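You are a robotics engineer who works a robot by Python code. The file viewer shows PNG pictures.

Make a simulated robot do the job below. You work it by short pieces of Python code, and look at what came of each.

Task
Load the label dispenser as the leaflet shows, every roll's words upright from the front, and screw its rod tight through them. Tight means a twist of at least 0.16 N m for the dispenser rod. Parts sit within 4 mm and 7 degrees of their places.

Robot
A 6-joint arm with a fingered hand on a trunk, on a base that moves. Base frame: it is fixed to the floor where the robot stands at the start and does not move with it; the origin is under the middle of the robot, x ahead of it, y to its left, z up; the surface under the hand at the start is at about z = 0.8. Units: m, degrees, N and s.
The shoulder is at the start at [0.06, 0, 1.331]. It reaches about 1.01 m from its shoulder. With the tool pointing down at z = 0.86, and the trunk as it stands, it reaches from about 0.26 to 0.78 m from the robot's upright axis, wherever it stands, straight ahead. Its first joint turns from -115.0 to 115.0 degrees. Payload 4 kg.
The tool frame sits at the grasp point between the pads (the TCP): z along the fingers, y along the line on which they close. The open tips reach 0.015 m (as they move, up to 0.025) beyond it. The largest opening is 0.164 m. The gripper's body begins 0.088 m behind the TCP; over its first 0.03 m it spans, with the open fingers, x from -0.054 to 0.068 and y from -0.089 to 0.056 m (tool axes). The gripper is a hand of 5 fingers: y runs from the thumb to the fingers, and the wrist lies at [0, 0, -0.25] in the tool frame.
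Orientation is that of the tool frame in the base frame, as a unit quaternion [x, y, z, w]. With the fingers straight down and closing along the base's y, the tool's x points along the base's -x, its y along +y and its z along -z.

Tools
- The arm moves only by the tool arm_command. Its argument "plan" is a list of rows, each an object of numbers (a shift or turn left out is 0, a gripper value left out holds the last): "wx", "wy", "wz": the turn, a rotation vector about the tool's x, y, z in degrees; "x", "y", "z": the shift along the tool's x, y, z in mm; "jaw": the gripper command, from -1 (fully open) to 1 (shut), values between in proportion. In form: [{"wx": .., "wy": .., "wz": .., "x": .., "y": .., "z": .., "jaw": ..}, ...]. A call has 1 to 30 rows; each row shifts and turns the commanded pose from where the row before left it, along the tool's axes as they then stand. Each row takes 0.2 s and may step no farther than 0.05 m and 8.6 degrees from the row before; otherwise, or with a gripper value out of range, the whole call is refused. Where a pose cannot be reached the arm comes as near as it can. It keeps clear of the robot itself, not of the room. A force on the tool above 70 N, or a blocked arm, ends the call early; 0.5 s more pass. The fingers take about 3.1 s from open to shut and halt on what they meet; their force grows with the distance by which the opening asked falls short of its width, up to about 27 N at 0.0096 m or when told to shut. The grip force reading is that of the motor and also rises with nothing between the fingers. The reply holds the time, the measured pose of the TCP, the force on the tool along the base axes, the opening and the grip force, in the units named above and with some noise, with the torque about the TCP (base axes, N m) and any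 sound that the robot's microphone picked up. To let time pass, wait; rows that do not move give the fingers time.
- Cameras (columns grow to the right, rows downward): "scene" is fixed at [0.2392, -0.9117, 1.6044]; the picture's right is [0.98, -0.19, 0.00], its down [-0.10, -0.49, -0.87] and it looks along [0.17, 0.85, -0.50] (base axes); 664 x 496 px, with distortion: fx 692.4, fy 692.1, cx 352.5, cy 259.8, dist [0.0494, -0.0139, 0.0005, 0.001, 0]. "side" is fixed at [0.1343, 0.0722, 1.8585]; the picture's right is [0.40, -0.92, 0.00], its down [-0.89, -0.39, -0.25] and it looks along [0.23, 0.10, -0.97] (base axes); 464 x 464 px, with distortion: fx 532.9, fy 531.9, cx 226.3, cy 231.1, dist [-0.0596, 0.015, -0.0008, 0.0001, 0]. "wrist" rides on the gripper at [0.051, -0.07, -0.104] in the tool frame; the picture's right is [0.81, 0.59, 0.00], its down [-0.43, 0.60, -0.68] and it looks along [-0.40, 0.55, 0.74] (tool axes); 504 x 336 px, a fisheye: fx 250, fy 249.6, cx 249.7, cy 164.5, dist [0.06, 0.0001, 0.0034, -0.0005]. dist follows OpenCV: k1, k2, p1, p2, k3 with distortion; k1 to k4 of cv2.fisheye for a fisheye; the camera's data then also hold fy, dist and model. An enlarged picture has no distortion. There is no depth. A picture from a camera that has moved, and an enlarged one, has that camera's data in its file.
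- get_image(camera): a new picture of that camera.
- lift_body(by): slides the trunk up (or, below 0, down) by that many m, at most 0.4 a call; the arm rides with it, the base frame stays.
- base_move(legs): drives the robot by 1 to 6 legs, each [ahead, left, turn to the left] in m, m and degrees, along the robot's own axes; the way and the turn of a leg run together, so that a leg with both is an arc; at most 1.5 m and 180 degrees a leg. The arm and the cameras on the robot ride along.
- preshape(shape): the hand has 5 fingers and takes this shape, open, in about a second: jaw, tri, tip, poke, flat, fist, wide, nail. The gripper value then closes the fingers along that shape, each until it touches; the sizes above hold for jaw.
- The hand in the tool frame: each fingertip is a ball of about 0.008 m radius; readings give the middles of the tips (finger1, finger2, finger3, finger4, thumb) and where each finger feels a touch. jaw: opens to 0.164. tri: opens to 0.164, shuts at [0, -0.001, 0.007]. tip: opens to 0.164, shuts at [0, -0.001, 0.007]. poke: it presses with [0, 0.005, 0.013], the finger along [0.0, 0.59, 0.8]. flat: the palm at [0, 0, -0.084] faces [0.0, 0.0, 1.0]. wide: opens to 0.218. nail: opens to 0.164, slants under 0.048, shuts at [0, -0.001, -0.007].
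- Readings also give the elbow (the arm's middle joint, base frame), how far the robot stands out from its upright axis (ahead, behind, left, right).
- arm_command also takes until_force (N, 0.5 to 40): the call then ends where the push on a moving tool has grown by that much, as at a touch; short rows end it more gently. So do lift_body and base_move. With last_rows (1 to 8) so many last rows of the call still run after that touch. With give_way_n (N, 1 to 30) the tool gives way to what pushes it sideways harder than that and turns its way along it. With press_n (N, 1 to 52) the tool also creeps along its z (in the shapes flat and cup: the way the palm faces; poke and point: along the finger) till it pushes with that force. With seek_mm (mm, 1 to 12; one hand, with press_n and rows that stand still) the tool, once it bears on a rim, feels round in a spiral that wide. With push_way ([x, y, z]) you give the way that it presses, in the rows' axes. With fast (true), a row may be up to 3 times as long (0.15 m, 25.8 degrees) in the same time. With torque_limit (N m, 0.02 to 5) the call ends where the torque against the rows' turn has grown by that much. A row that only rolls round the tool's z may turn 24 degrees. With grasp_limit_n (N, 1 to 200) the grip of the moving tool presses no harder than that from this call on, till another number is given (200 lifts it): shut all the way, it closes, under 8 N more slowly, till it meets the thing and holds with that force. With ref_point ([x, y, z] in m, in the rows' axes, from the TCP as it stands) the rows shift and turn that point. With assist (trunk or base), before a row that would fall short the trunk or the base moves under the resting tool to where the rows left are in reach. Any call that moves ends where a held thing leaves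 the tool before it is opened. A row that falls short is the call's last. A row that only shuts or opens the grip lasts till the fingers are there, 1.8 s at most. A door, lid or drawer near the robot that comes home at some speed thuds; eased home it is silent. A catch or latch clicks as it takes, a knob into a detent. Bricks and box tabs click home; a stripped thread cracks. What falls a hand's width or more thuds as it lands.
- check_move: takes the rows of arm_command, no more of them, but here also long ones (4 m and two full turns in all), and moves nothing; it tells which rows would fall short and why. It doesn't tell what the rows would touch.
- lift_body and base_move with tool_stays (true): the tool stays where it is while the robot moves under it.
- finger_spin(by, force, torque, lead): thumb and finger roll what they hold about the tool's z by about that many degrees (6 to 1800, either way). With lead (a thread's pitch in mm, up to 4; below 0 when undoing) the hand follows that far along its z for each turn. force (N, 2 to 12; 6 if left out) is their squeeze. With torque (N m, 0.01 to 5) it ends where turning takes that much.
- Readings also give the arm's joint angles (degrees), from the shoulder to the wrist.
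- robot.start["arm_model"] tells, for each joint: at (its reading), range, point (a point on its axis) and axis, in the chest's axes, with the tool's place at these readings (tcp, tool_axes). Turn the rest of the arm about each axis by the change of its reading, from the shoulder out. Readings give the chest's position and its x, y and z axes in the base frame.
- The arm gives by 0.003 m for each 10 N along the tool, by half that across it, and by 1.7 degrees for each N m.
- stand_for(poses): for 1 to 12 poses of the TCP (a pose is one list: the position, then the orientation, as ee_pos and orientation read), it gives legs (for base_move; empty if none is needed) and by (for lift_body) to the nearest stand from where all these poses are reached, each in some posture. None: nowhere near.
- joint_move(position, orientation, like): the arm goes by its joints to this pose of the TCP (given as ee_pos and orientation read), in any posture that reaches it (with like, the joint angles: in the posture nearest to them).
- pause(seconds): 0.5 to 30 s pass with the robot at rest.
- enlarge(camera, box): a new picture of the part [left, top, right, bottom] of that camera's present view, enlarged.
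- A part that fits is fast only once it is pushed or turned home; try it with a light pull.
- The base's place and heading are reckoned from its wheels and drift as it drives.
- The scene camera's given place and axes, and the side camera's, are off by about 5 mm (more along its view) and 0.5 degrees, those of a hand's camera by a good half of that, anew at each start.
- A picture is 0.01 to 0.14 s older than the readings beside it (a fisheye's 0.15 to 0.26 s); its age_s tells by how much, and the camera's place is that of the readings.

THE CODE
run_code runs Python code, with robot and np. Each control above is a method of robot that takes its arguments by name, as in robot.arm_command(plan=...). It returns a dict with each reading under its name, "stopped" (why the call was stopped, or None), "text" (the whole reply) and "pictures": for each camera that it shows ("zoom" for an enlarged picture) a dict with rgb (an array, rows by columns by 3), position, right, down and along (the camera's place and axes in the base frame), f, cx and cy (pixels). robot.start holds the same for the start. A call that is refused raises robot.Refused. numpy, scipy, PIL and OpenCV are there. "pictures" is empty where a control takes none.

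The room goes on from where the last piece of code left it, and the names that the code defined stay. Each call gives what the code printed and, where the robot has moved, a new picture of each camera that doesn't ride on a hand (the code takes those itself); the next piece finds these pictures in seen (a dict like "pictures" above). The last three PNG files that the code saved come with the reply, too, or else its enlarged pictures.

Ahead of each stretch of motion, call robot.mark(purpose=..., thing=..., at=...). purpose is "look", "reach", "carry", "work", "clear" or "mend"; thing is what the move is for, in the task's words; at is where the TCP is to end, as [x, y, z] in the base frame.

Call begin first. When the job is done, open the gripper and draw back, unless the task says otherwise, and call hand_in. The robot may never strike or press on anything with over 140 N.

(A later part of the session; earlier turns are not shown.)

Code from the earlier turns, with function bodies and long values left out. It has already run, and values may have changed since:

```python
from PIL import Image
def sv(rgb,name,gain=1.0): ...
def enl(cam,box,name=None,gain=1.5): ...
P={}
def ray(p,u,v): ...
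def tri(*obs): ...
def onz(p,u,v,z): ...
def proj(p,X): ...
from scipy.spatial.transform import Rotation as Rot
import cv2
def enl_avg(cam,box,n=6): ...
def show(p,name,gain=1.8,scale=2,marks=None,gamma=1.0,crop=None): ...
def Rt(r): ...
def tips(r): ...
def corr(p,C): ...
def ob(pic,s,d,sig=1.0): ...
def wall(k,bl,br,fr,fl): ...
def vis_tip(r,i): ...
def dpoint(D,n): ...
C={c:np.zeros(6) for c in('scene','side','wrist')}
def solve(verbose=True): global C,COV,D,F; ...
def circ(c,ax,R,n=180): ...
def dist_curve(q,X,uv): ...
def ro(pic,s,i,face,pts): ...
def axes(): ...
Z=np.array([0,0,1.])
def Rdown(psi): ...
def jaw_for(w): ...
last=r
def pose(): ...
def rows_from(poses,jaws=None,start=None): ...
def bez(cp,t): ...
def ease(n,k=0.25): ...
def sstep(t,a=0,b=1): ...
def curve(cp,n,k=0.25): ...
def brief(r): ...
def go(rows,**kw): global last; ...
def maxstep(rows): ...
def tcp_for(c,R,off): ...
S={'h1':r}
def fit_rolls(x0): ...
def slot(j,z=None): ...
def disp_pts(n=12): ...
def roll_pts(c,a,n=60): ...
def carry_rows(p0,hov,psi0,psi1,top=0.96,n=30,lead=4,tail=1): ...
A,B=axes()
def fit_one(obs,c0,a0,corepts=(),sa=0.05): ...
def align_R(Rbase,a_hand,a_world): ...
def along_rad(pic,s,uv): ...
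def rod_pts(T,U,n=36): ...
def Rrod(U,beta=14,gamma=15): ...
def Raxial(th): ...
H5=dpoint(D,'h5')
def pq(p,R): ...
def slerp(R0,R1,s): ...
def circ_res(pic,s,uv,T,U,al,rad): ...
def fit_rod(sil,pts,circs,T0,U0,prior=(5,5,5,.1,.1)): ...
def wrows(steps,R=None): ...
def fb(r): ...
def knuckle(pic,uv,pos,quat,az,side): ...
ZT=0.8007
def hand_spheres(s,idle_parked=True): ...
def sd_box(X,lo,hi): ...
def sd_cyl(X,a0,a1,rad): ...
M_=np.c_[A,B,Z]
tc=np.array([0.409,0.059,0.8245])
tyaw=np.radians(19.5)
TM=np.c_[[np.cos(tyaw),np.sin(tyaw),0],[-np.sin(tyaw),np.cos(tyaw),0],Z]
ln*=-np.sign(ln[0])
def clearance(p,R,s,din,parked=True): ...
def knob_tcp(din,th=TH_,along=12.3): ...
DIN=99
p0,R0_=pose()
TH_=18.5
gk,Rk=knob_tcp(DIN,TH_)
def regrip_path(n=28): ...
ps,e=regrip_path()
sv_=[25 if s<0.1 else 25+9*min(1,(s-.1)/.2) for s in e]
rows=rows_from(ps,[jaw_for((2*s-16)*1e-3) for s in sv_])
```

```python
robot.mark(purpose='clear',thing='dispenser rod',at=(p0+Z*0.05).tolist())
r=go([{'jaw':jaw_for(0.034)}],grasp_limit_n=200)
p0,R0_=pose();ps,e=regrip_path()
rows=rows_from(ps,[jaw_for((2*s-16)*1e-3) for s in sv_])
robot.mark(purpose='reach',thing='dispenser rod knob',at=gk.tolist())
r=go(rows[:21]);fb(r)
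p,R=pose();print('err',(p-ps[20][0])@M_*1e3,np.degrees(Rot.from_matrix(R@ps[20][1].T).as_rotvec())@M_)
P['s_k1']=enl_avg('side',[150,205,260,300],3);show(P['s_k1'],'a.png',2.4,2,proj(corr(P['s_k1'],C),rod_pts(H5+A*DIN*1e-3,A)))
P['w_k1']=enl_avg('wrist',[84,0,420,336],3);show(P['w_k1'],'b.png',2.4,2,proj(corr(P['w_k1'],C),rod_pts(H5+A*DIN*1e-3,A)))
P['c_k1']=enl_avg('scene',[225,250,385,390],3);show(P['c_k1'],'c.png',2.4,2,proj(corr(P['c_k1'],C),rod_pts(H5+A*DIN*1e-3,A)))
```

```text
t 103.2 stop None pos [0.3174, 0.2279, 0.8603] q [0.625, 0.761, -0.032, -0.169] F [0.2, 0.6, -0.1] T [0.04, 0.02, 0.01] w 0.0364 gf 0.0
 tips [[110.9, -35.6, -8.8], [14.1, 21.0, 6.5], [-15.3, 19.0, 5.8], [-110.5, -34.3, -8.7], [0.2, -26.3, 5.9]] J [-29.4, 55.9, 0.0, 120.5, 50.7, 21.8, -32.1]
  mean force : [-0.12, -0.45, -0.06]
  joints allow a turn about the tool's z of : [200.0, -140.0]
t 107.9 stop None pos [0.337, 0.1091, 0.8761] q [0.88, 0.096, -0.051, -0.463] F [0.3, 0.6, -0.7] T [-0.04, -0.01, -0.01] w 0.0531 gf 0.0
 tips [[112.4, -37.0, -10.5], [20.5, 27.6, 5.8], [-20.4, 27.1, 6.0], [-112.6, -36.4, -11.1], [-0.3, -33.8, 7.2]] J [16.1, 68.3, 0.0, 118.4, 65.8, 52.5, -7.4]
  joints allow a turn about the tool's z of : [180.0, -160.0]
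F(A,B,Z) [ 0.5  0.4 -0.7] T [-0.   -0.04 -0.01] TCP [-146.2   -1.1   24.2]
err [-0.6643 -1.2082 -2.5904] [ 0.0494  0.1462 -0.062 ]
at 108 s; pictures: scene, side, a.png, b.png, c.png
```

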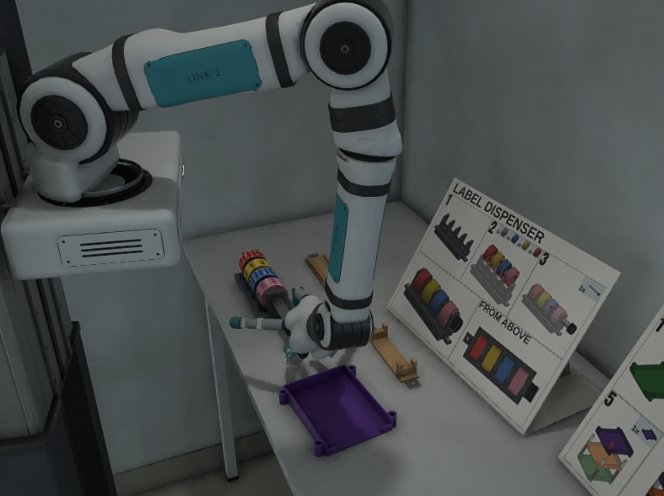

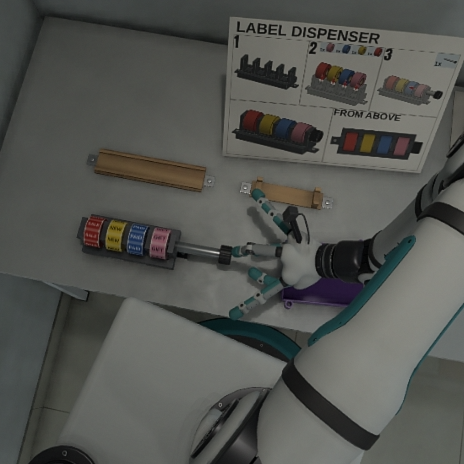

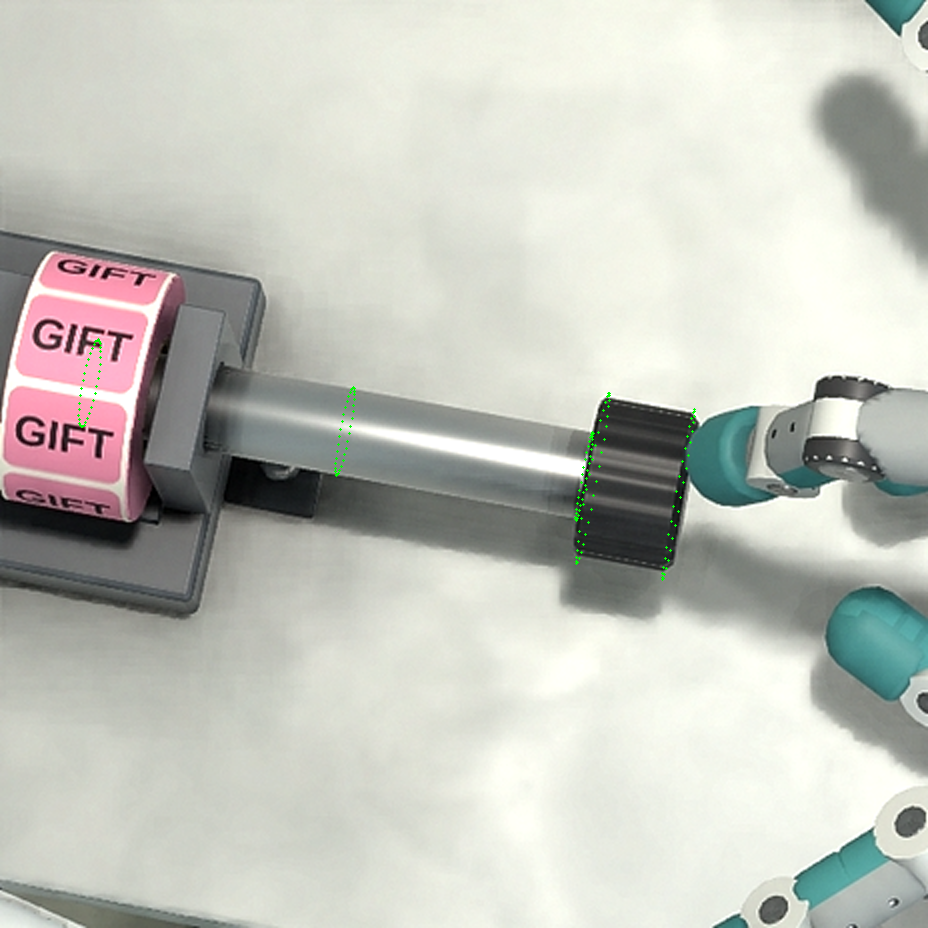

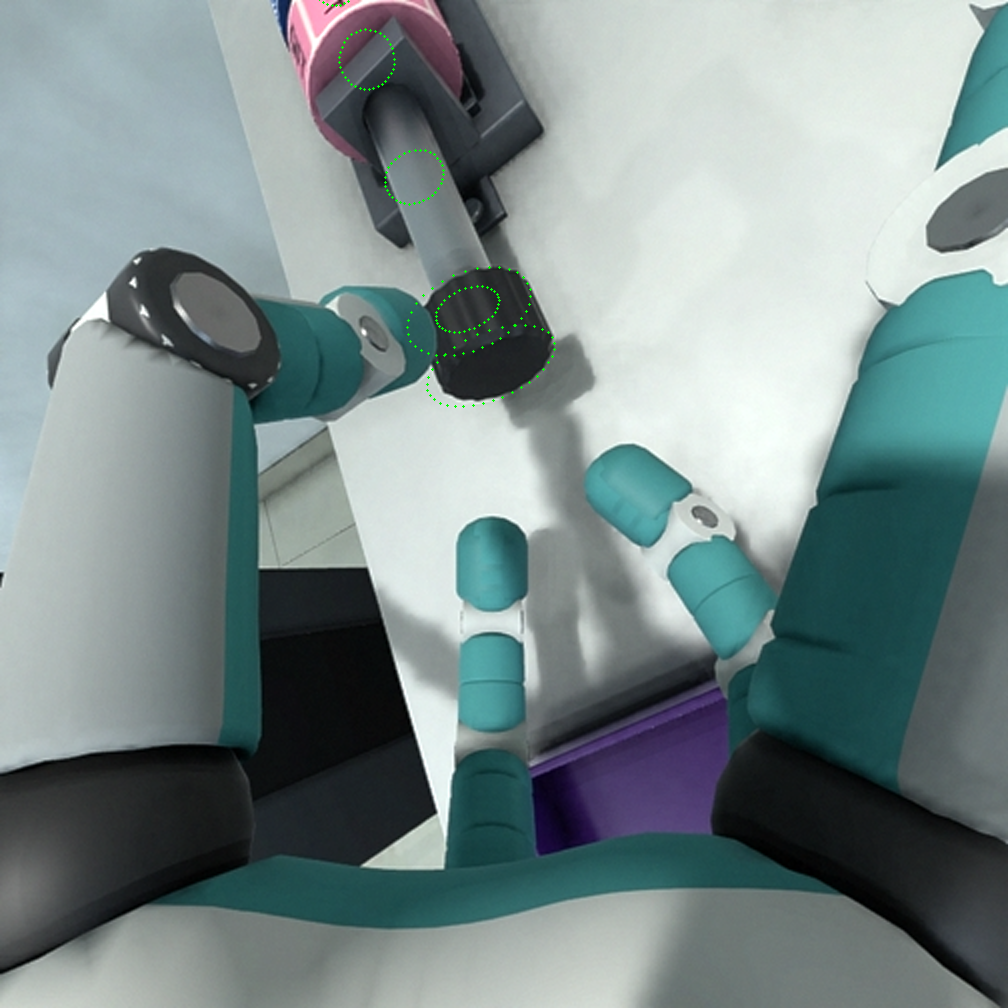

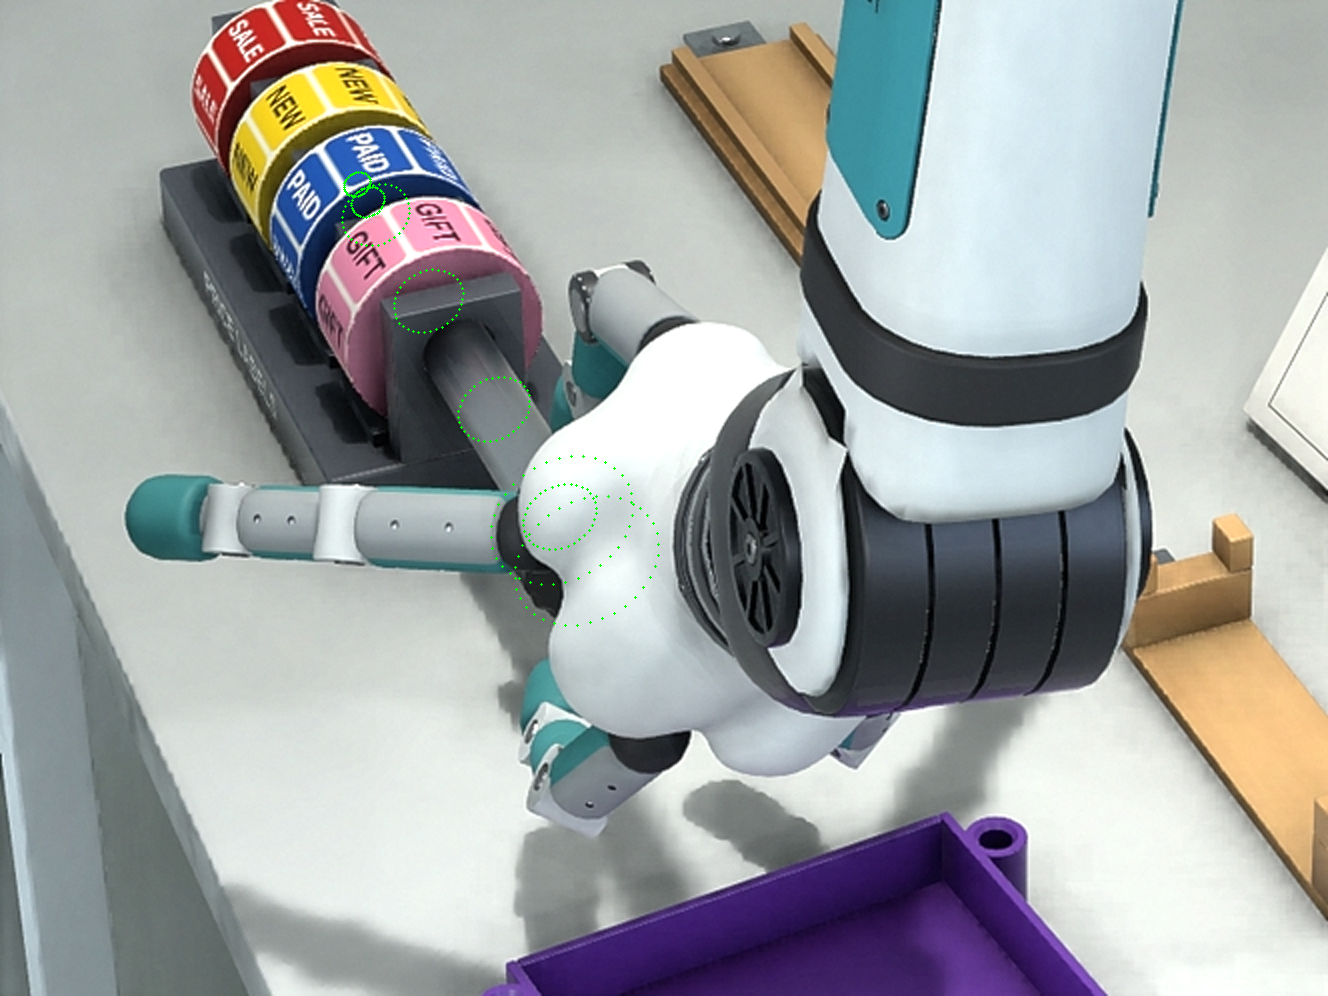

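```python
tail=ps[21:26]+[(gk-A*0.007+Z*0.0005,Raxial(TH_+2)),(gk-A*0.003,Raxial(TH_+0.7)),(gk,Rk)]
r=go(rows_from(tail),until_force=4);fb(r)
p,R=pose();print('err',(p-gk)@M_*1e3);print(((tips(r)-H5)@M_*1e3).round(1))
P['s_k2']=enl_avg('side',[185,215,275,300],3);show(P['s_k2'],'a.png',2.4,2)
P['w_k2']=enl_avg('wrist',[150,50,380,280],3);show(P['w_k2'],'b.png',2.4,2,proj(corr(P['w_k2'],C),rod_pts(H5+A*DIN*1e-3,A)))
```

```text
t 110.4 stop None pos [0.3298, 0.1503, 0.8547] q [0.807, 0.088, -0.063, -0.581] F [0.5, 0.3, -0.3] T [0.0, 0.02, 0.01] w 0.0531 gf 0.0
 tips [[112.4, -37.0, -10.5], [20.5, 27.6, 5.8], [-20.4, 27.1, 6.0], [-112.6, -36.4, -11.1], [-0.3, -33.8, 7.2]] J [14.4, 82.2, 0.0, 106.9, 66.2, 67.5, -9.0]
  joints allow a turn about the tool's z of : [180.0, -160.0]
F(A,B,Z) [ 0.2  0.6 -0.3] T [0.02 0.   0.01] TCP [-104.4    0.9    2.8]
err [1.0848 0.8614 0.7351]
[[-102.8  113.2   41.3]
 [-107.7   21.4  -25.2]
 [-107.2  -19.5  -24.8]
 [-103.1 -111.8   40.8]
 [ -86.8    0.6   32.6]]
at 110 s; pictures: scene, side, a.png, b.png
```

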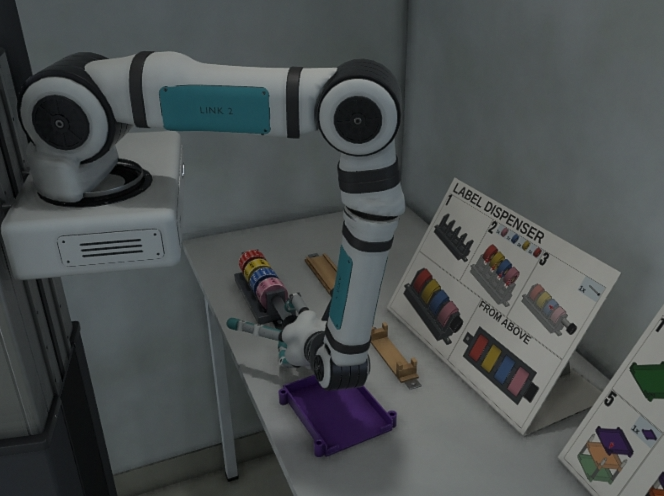

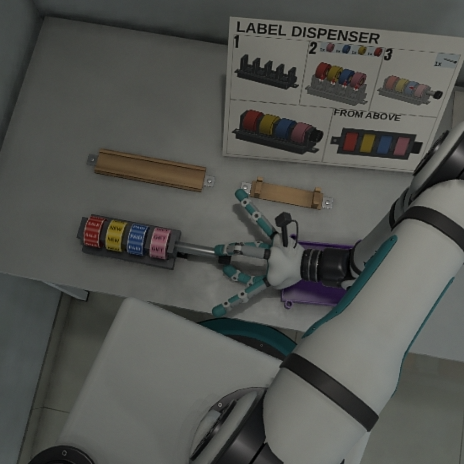

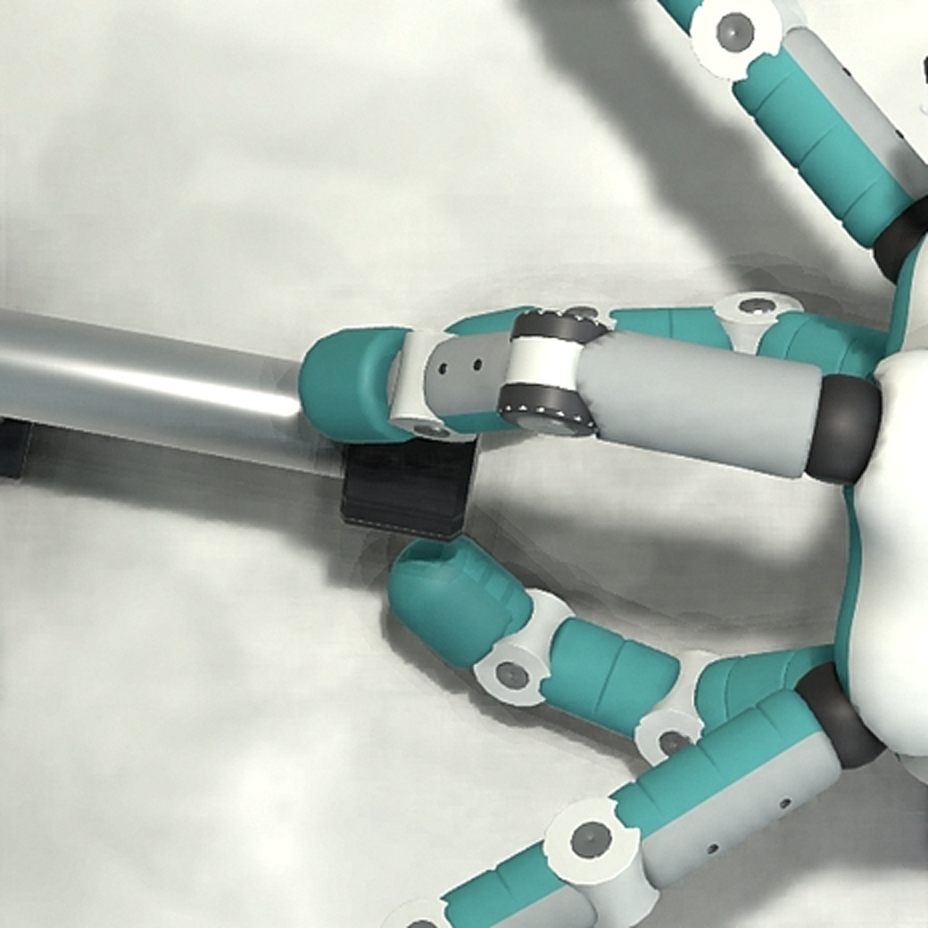

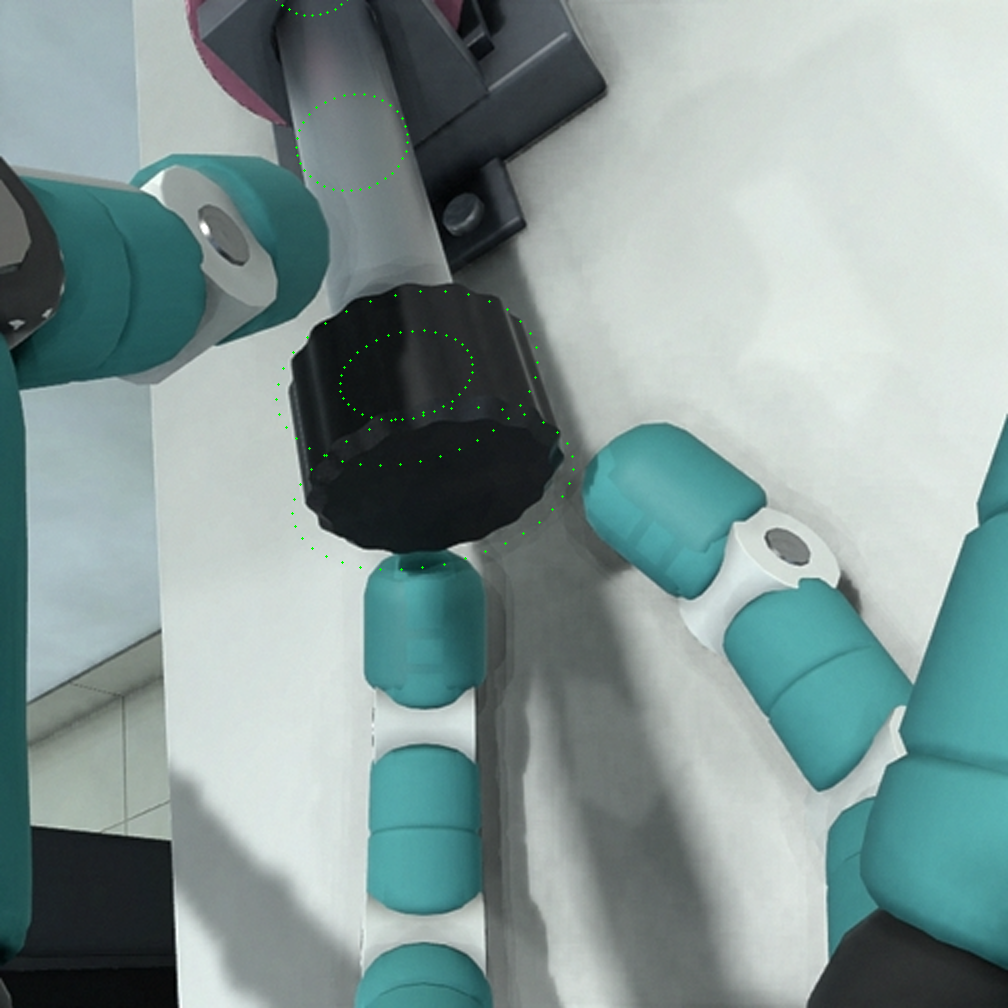

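```python
r=go([{'jaw':1.0},{}],grasp_limit_n=8);fb(r)
print(((tips(r)-H5)@M_*1e3).round(1))
t=r.get('touch');ok=t is not None and all(t[i] is not None for i in(1,2,4))
if ok:
    p_k0=pose()[0]
    robot.mark(purpose='work',thing='dispenser rod',at=knob_tcp(178,TH_)[0].tolist())
    r=go(wrows([A*3-B*0.4]+[A*5]*13),until_force=7);fb(r)
    print(((tips(r)-H5)@M_*1e3).round(1))
P['s_k3']=enl_avg('side',[140,210,240,300],3);show(P['s_k3'],'a.png',2.4,2)
P['w_k3']=enl_avg('wrist',[150,50,380,280],3);show(P['w_k3'],'b.png',2.4,2)
```

```text
t 112.3 stop None pos [0.3299, 0.1502, 0.8546] q [0.807, 0.088, -0.063, -0.581] F [0.5, -0.7, 0.1] T [0.01, 0.01, 0.0] w 0.0351 gf 8.1
 tips [[101.4, -33.6, -1.1], [15.6, 21.2, 5.9], [-14.4, 20.6, 6.5], [-101.7, -33.4, -0.6], [-0.1, -24.3, 5.4]] J [14.4, 82.2, 0.0, 106.8, 66.2, 67.5, -9.0]
  mean force : [-0.03, -0.03, -0.04]
  touch : [None, [0.0123, 0.0163, 0.0058], [-0.0107, 0.015, 0.0053], None, [0.0, -0.019, 0.0078]]
  joints allow a turn about the tool's z of : [180.0, -160.0]
F(A,B,Z) [-0.8  0.3  0.1] T [0.01 0.01 0.  ] TCP [-104.5    0.9    2.7]
[[ -95.1  102.3   35. ]
 [-105.7   16.5  -19.3]
 [-104.8  -13.5  -18.9]
 [ -94.3 -100.8   34.5]
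 [ -91.7    0.9   24. ]]
t 115.6 stop None pos [0.3137, 0.2144, 0.8542] q [0.807, 0.088, -0.063, -0.581] F [0.6, -1.1, 0.4] T [0.03, 0.03, -0.02] w 0.0341 gf 8.4
 tips [[89.6, -29.3, 4.6], [15.5, 21.1, 7.0], [-14.2, 19.6, 7.1], [-95.5, -31.6, 2.2], [-0.1, -24.3, 5.4]] J [3.4, 82.6, 0.0, 110.1, 78.7, 68.4, -13.3]
  touch : [None, [0.0119, 0.0168, 0.0045], [-0.0109, 0.0163, 0.0057], None, [0.0, -0.0189, 0.0077]]
  joints allow a turn about the tool's z of : [180.0, -160.0]
F(A,B,Z) [-1.2  0.3  0.4] T [ 0.02  0.04 -0.02] TCP [-38.3  -0.9   2.3]
[[-24.8  88.7  28.7]
 [-38.4  14.6 -19.9]
 [-37.8 -15.1 -18.6]
 [-26.  -96.4  31.5]
 [-25.5  -1.   23.6]]
at 117 s; pictures: scene, side, a.png, b.png
```

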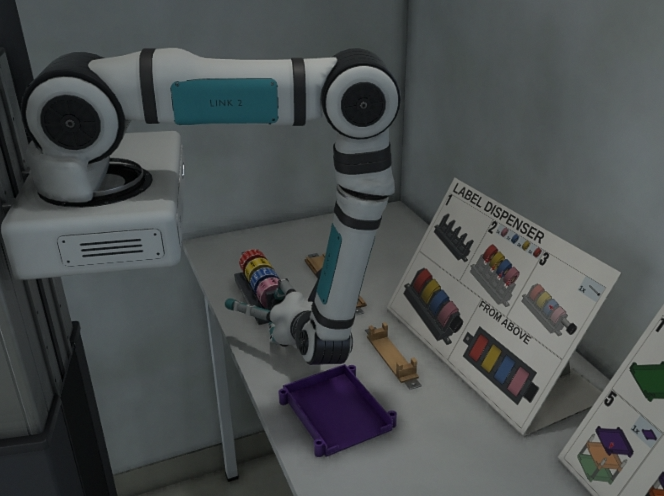

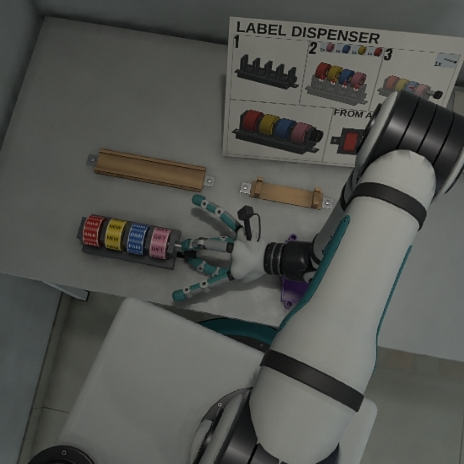

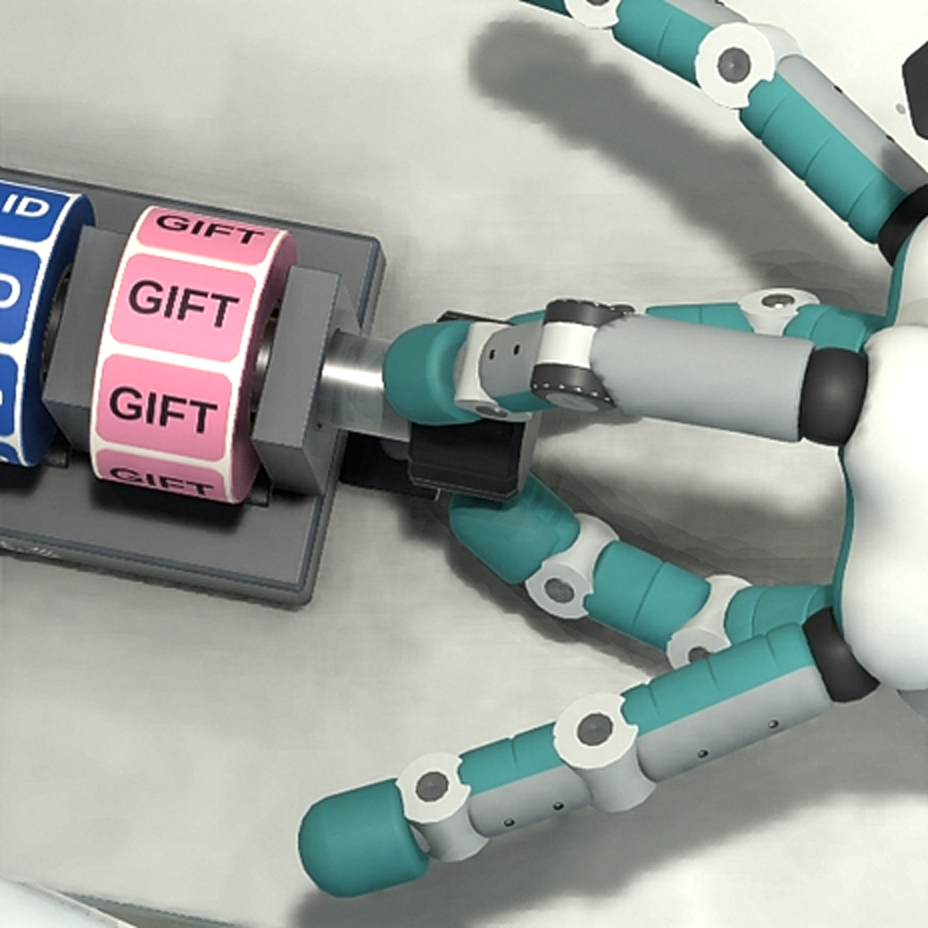

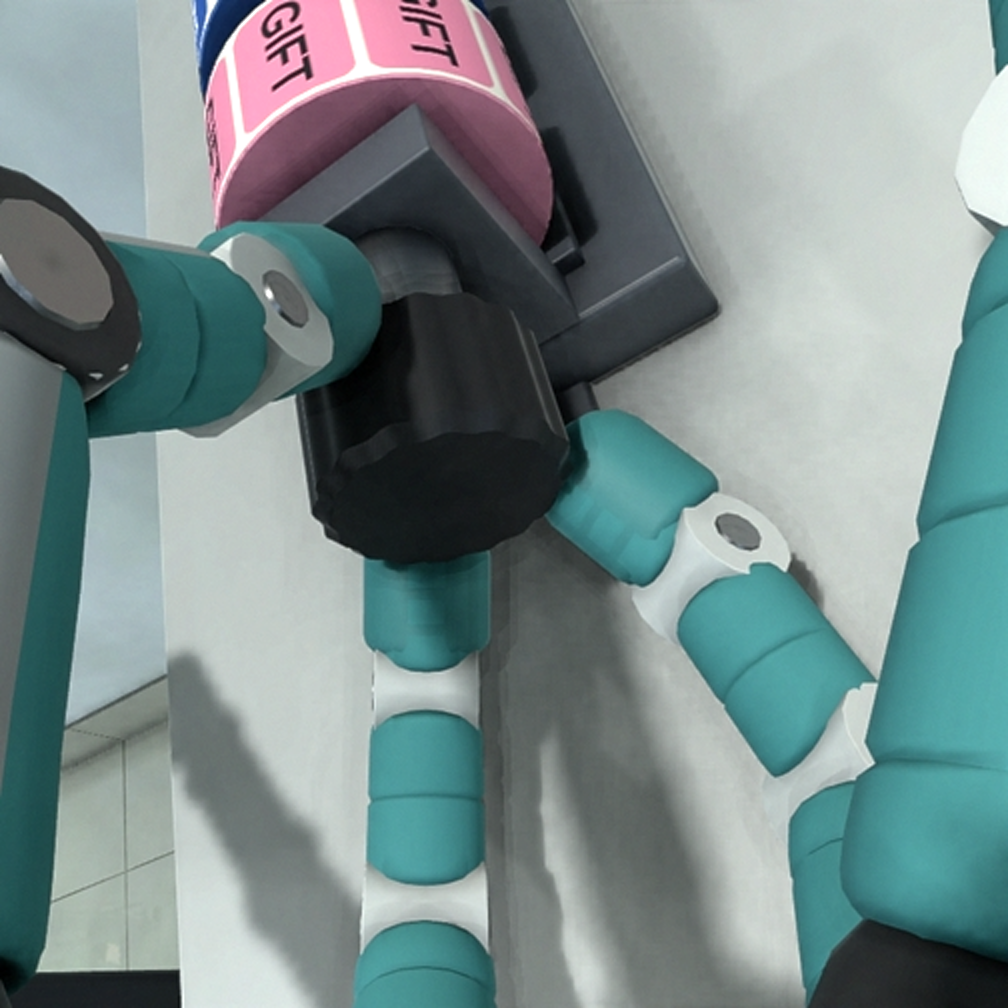

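```python
r=go(wrows([A*3+B*0.3,A*3+B*0.2,A*2.5]+[A*1.5]*8),until_force=4);fb(r)
print(((tips(r)-H5)@M_*1e3).round(1))
P['s_k4']=enl_avg('side',[145,215,222,292],3);show(P['s_k4'],'a.png',2.6,2)
P['w_k4']=enl_avg('wrist',[170,50,350,230],3);show(P['w_k4'],'b.png',2.8,2)
P['s_k4b']=enl_avg('side',[65,195,142,272],3);show(P['s_k4b'],'c.png',2.6,2)
```

```text
t 122.1 stop stopped in row 9: the force on the tool changed by as much as was asked; the commanded pose now lies on the row's line, as far along as the tool got pos [0.3112, 0.2276, 0.8553] q [0.806, 0.088, -0.063, -0.581] F [-0.2, -1.3, 0.2] T [0.04, 0.0, 0.0] w 0.0339 gf 7.7
 tips [[89.6, -29.3, 4.6], [13.6, 21.1, 5.9], [-15.1, 19.6, 6.8], [-95.5, -31.6, 2.2], [-0.1, -24.3, 5.4]] J [0.7, 82.7, 0.0, 110.4, 81.5, 69.0, -13.9]
  touch : [None, [0.0108, 0.0161, 0.0047], [-0.0105, 0.0155, 0.0049], None, [0.0, -0.0186, 0.0083]]
  joints allow a turn about the tool's z of : [180.0, -150.0]
  stopped in row 9 : the force on the tool changed by as much as was asked; the commanded pose now lies on the row's line, as far along as the tool got
F(A,B,Z) [-1.2 -0.5  0.2] T [-0.01  0.04  0.  ] TCP [-24.9  -0.5   3.4]
[[-11.4  89.1  29.8]
 [-26.   13.1 -18.5]
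 [-24.6 -15.6 -17.4]
 [-12.6 -96.   32.6]
 [-12.1  -0.6  24.7]]
at 124 s; pictures: scene, side, a.png, b.png, c.png
```

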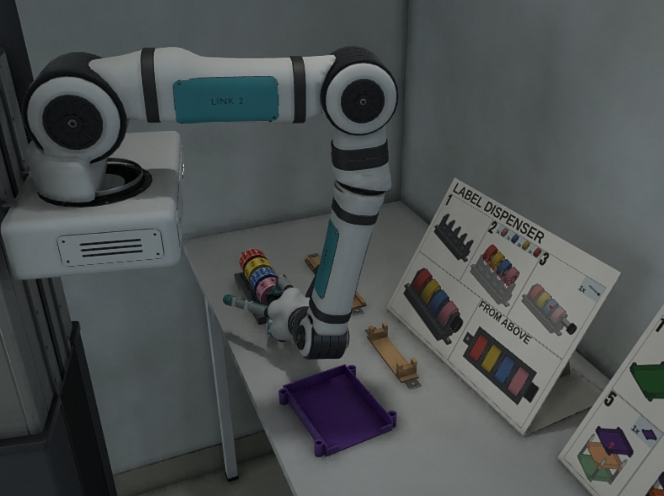

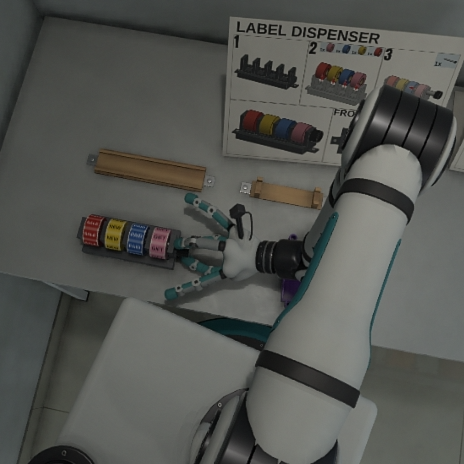

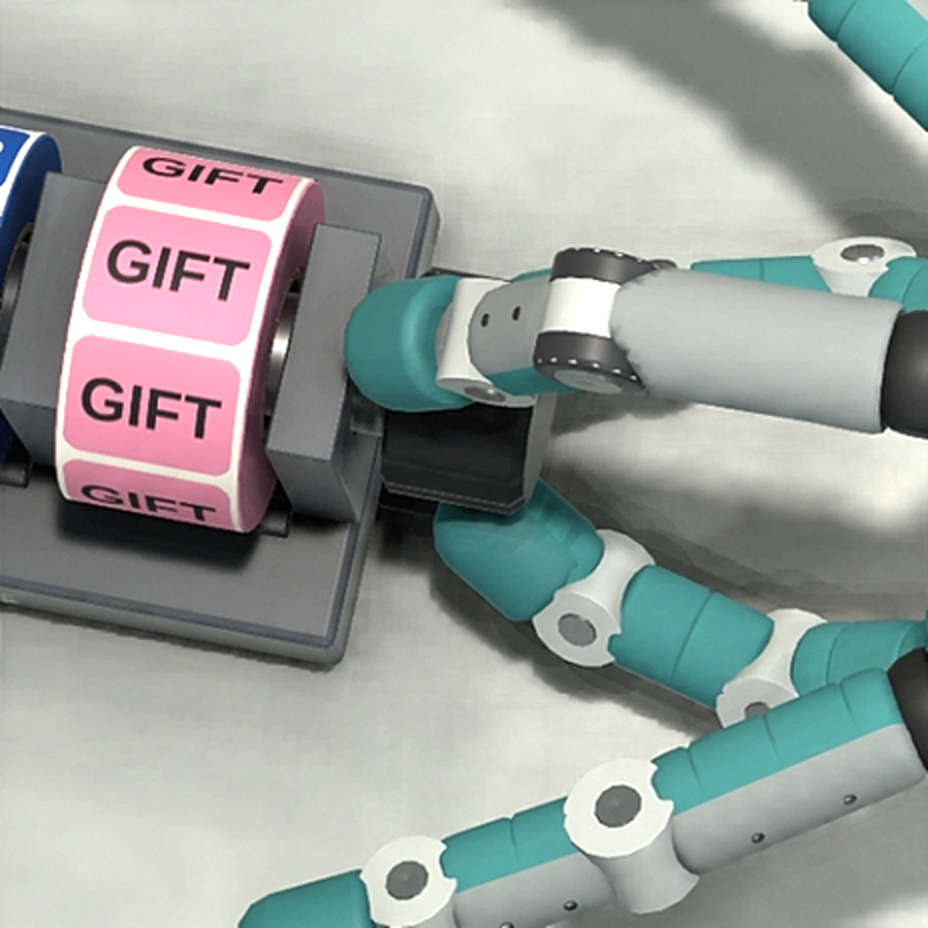

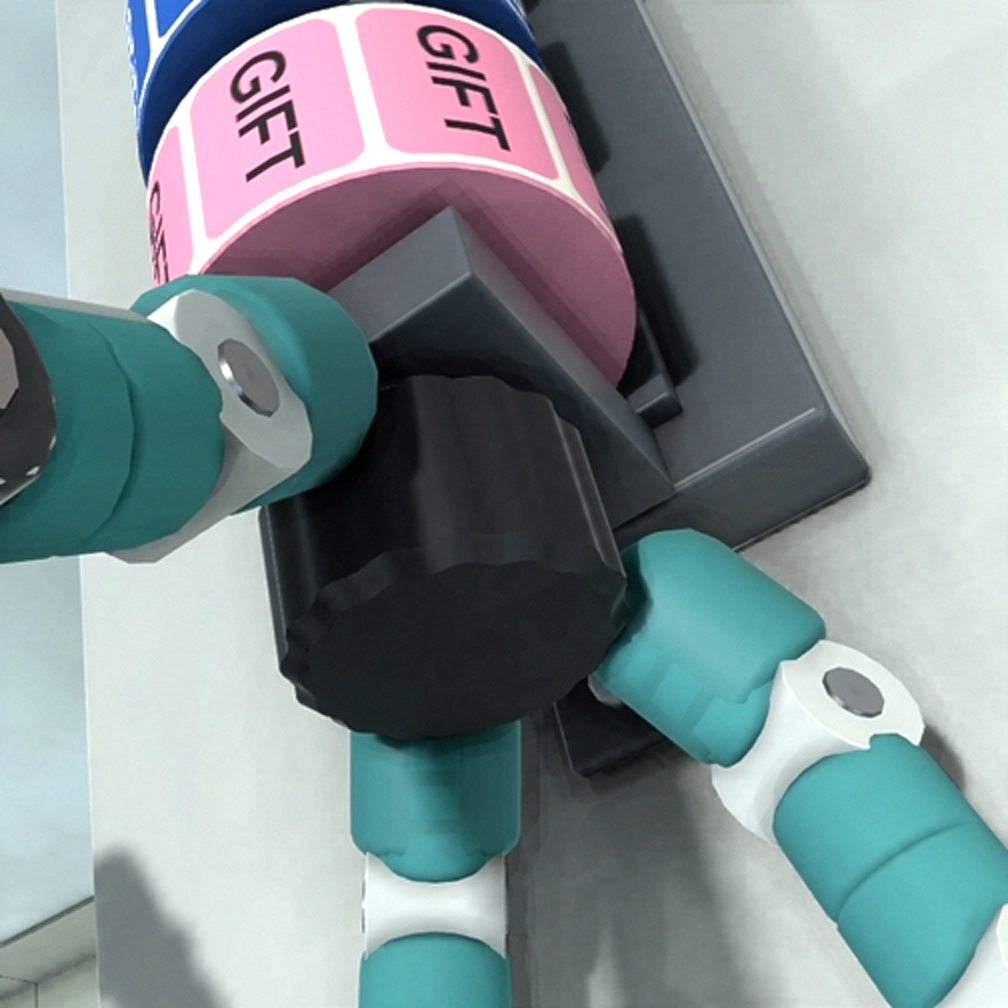

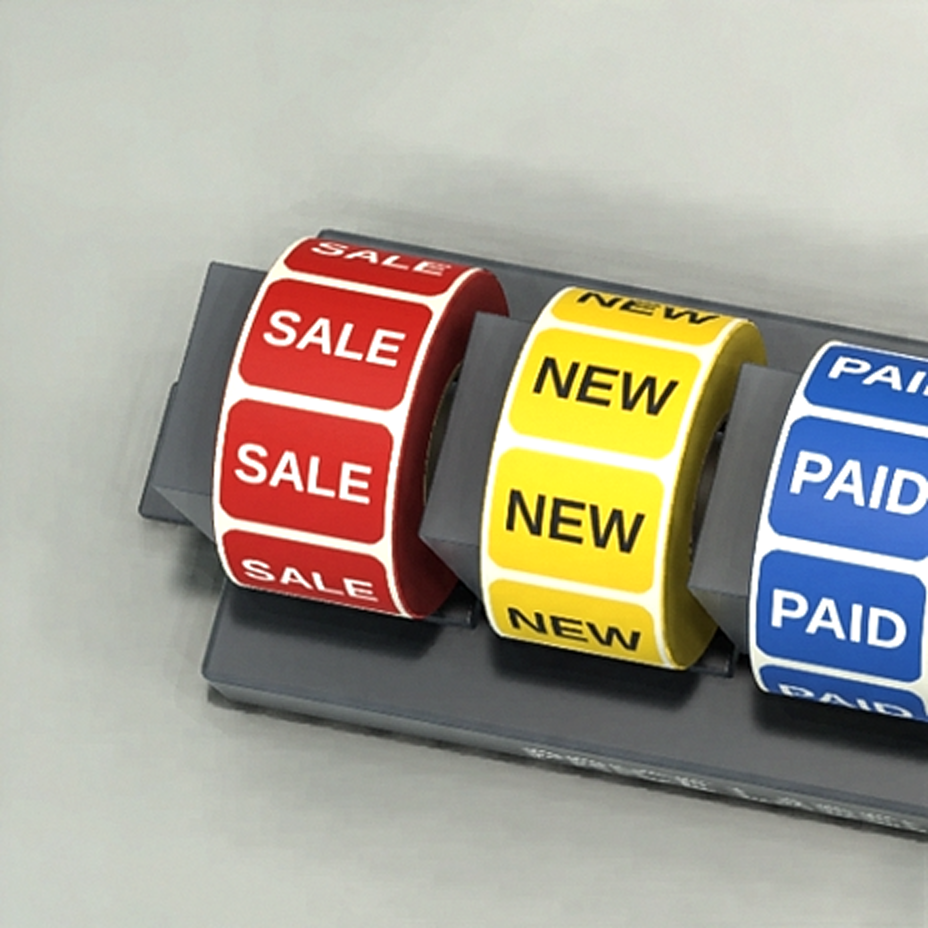

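```python
robot.mark(purpose='work',thing='dispenser rod',at=knob_tcp(186,TH_)[0].tolist())
r=robot.finger_spin(by=20,force=6,torque=0.2,lead=1.5);last=r;print(r['text']);fb(r)
P['w_k5']=enl_avg('wrist',[170,50,350,230],3);show(P['w_k5'],'b.png',2.8,2)
```

```text
time: 129.9
ee_pos: [0.3109, 0.2275, 0.8556]
orientation: [0.81, -0.052, -0.165, -0.561]
ft_force: [-0.2, -0.5, -0.1]
mean force: [-0.43, -0.01, -0.09]
ft_torque: [0.0, 0.03, 0.0]
gripper_width: 0.0465
grip_force: 0.0
shape: tip
fingertips: [[0.1128, -0.0367, -0.0111], [0.0189, 0.025, 0.0065], [-0.0179, 0.0249, 0.0073], [-0.1117, -0.036, -0.01], [-0.0001, -0.0307, 0.0066]]
joint angles: [0.7, 82.7, 0.0, 110.3, 81.1, 69.1, 6.5]
elbow: [0.4113, -0.004, 1.3351]
trunk travel left (down, up): [-0.859, 0.131]
robot x, y, heading: [-0.0009, -0.0027, -0.3]
stands out: [0.48, 0.308, 0.308, 0.308]
chest position: [0.0019, 0.0018, 1.331]
chest axes: [[1.0, 0.0, -0.0015], [0.0, 1.0, -0.001], [0.0015, 0.001, 1.0]]
fingers rolled: 20.0
strokes: 1
F(A,B,Z) [-0.4 -0.3 -0.1] T [0.03 0.01 0.  ] TCP [-24.9  -0.8   3.7]
at 130 s; pictures: scene, side, b.png
```

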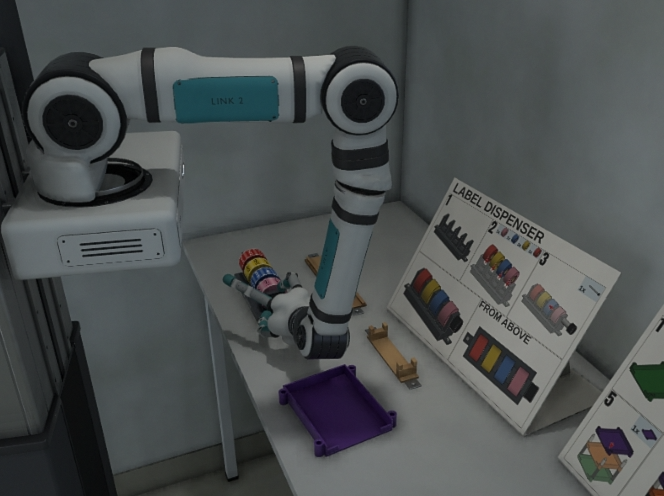

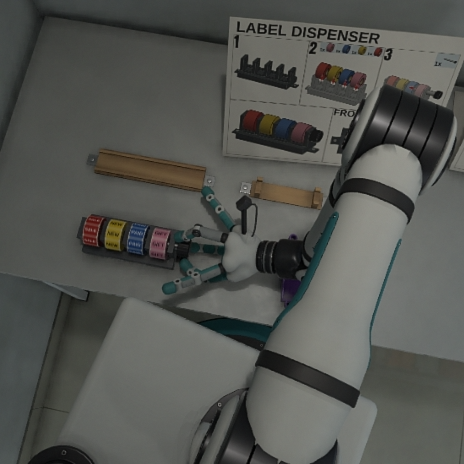

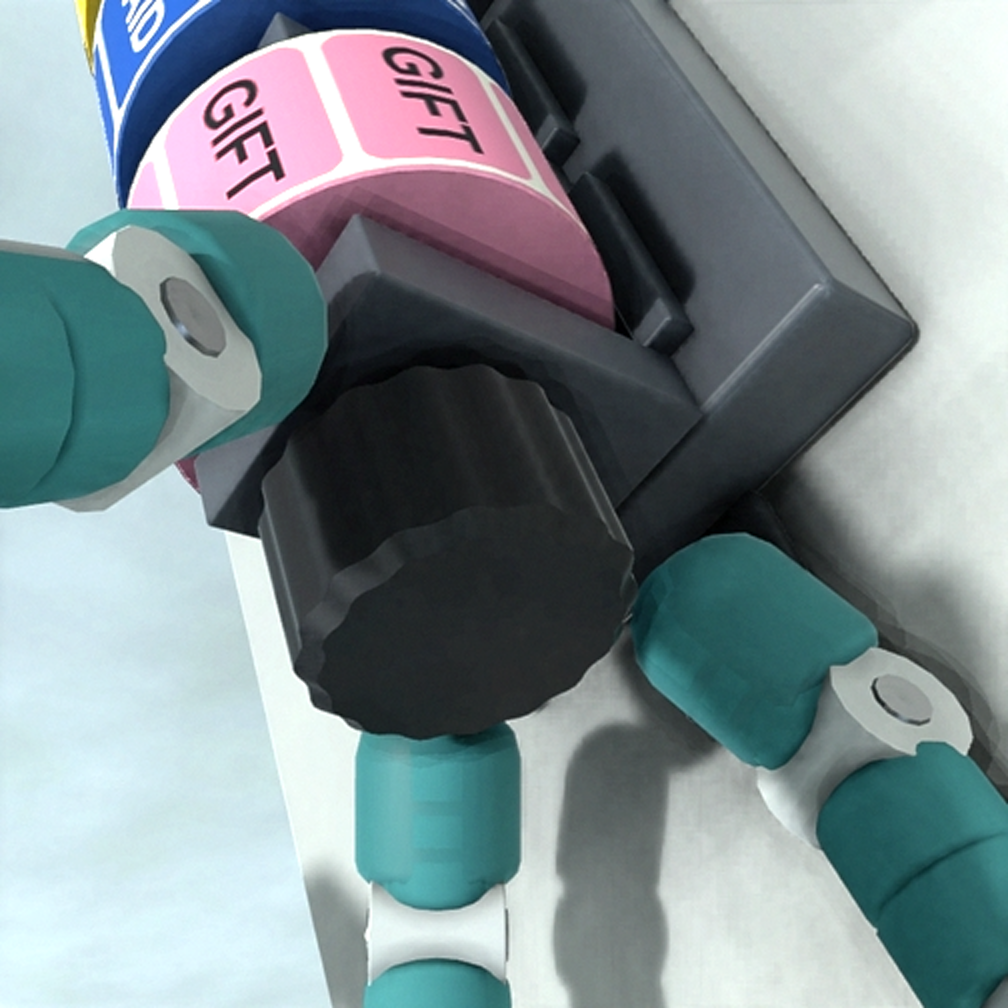

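```python
def phi_of(R):
    x=R[:,0];z=R[:,2];b=B-z*(B@z);b/=np.linalg.norm(b);return np.degrees(np.arctan2(x@np.cross(z,b),x@b))
def tilt_of(R): return np.degrees(np.arcsin(-R[2,2]))
def rect(p,S_=16,a0=-36,a1=14,b0=-26,b1=26):
    q=corr(p,C);aa,bb=np.meshgrid(np.arange(a1,a0,-1/S_),np.arange(b1,b0,-1/S_))
    X=H5+np.outer(aa.ravel(),A)*1e-3+np.outer(bb.ravel(),B)*1e-3
    uv=proj(q,X).astype(np.float32).reshape(*aa.shape,2)
    im=cv2.remap(p['rgb'].astype(np.float32),uv[...,0],uv[...,1],cv2.INTER_CUBIC)
    im=np.clip(255*(np.clip(im,0,255)/110)**0.6,0,255).astype(np.uint8)
    for a_ in range(-30,11,5):
        x=int((a1-a_)*S_);cv2.line(im,(x,im.shape[0]-150 if a_%10==0 else im.shape[0]-130),(x,im.shape[0]-100),(0,255,0),1);cv2.putText(im,str(a_),(x-12,im.shape[0]-80),0,.5,(255,255,0),1)
    return im
def knob_pic(name):
    P[name]=enl_avg('side',[145,215,222,292],5);return rect(P[name])
def state(r):
    R=Rt(r);c_=(np.array(r['ee_pos'])+R[:,2]*0.0065-H5)@M_*1e3
    print('phi %.1f tilt %.1f centre'%(phi_of(R),tilt_of(R)),c_.round(1),'F',(np.array(r['ft_force'])@M_).round(1),'T',(np.array(r['ft_torque'])@M_).round(2),'w',r['gripper_width'],'gf',r['grip_force'],'stop',r['stopped'],'t',r['time'],'touch',r.get('touch'),[ (k,r[k]) for k in r if 'sound' in k or 'heard' in k or 'mic' in k])
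def act(rows,**kw):
    global last
    last=robot.arm_command(plan=rows,**kw);state(last);return last
im0=knob_pic('g0');state(last)
def shift(vec,phi):
    R=Raxial(TH_)@Rot.from_euler('z',phi,degrees=True).as_matrix();return dict(zip('xyz',(R.T@np.array(vec,float)).round(3).tolist()))
ph=phi_of(pose()[1])
r=act([{'wz':(-30-ph)/3}]*3+[{'jaw':1.0}],grasp_limit_n=6)
r=act([shift(A*0.8,-30)]+[{'wz':20}]*3+[{}],torque_limit=0.15)
im1=knob_pic('g1')
Image.fromarray(np.hstack([im0,im1])).save('a.png')
P['w_k6']=enl_avg('wrist',[150,50,400,300],3);show(P['w_k6'],'b.png',2.8,2)
```

```text
phi 20.0 tilt 18.5 centre [-18.8  -0.8   1.6] F [-0.4 -0.3 -0.1] T [0.03 0.01 0.  ] w 0.0465 gf 0.0 stop None t 129.9 touch None []
phi -29.8 tilt 18.6 centre [-18.6   1.1   1.6] F [-0.7  0.5  0.1] T [-0.04  0.02 -0.04] w 0.0331 gf 6.2 stop None t 132.4 touch [None, [0.0105, 0.0151, 0.0062], [-0.0127, 0.0152, 0.0051], None, [0.0009, -0.0187, 0.0077]] []
phi 30.0 tilt 18.4 centre [-16.5  -0.2  -0.3] F [ 1.   2.1 -0.4] T [-0.02  0.07  0.03] w 0.0342 gf 6.1 stop None t 133.7 touch [None, [0.0121, 0.0163, 0.0066], [-0.01, 0.0147, 0.0055], None, [-0.0002, -0.0174, 0.0067]] []
at 135 s; pictures: scene, side, a.png, b.png
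```

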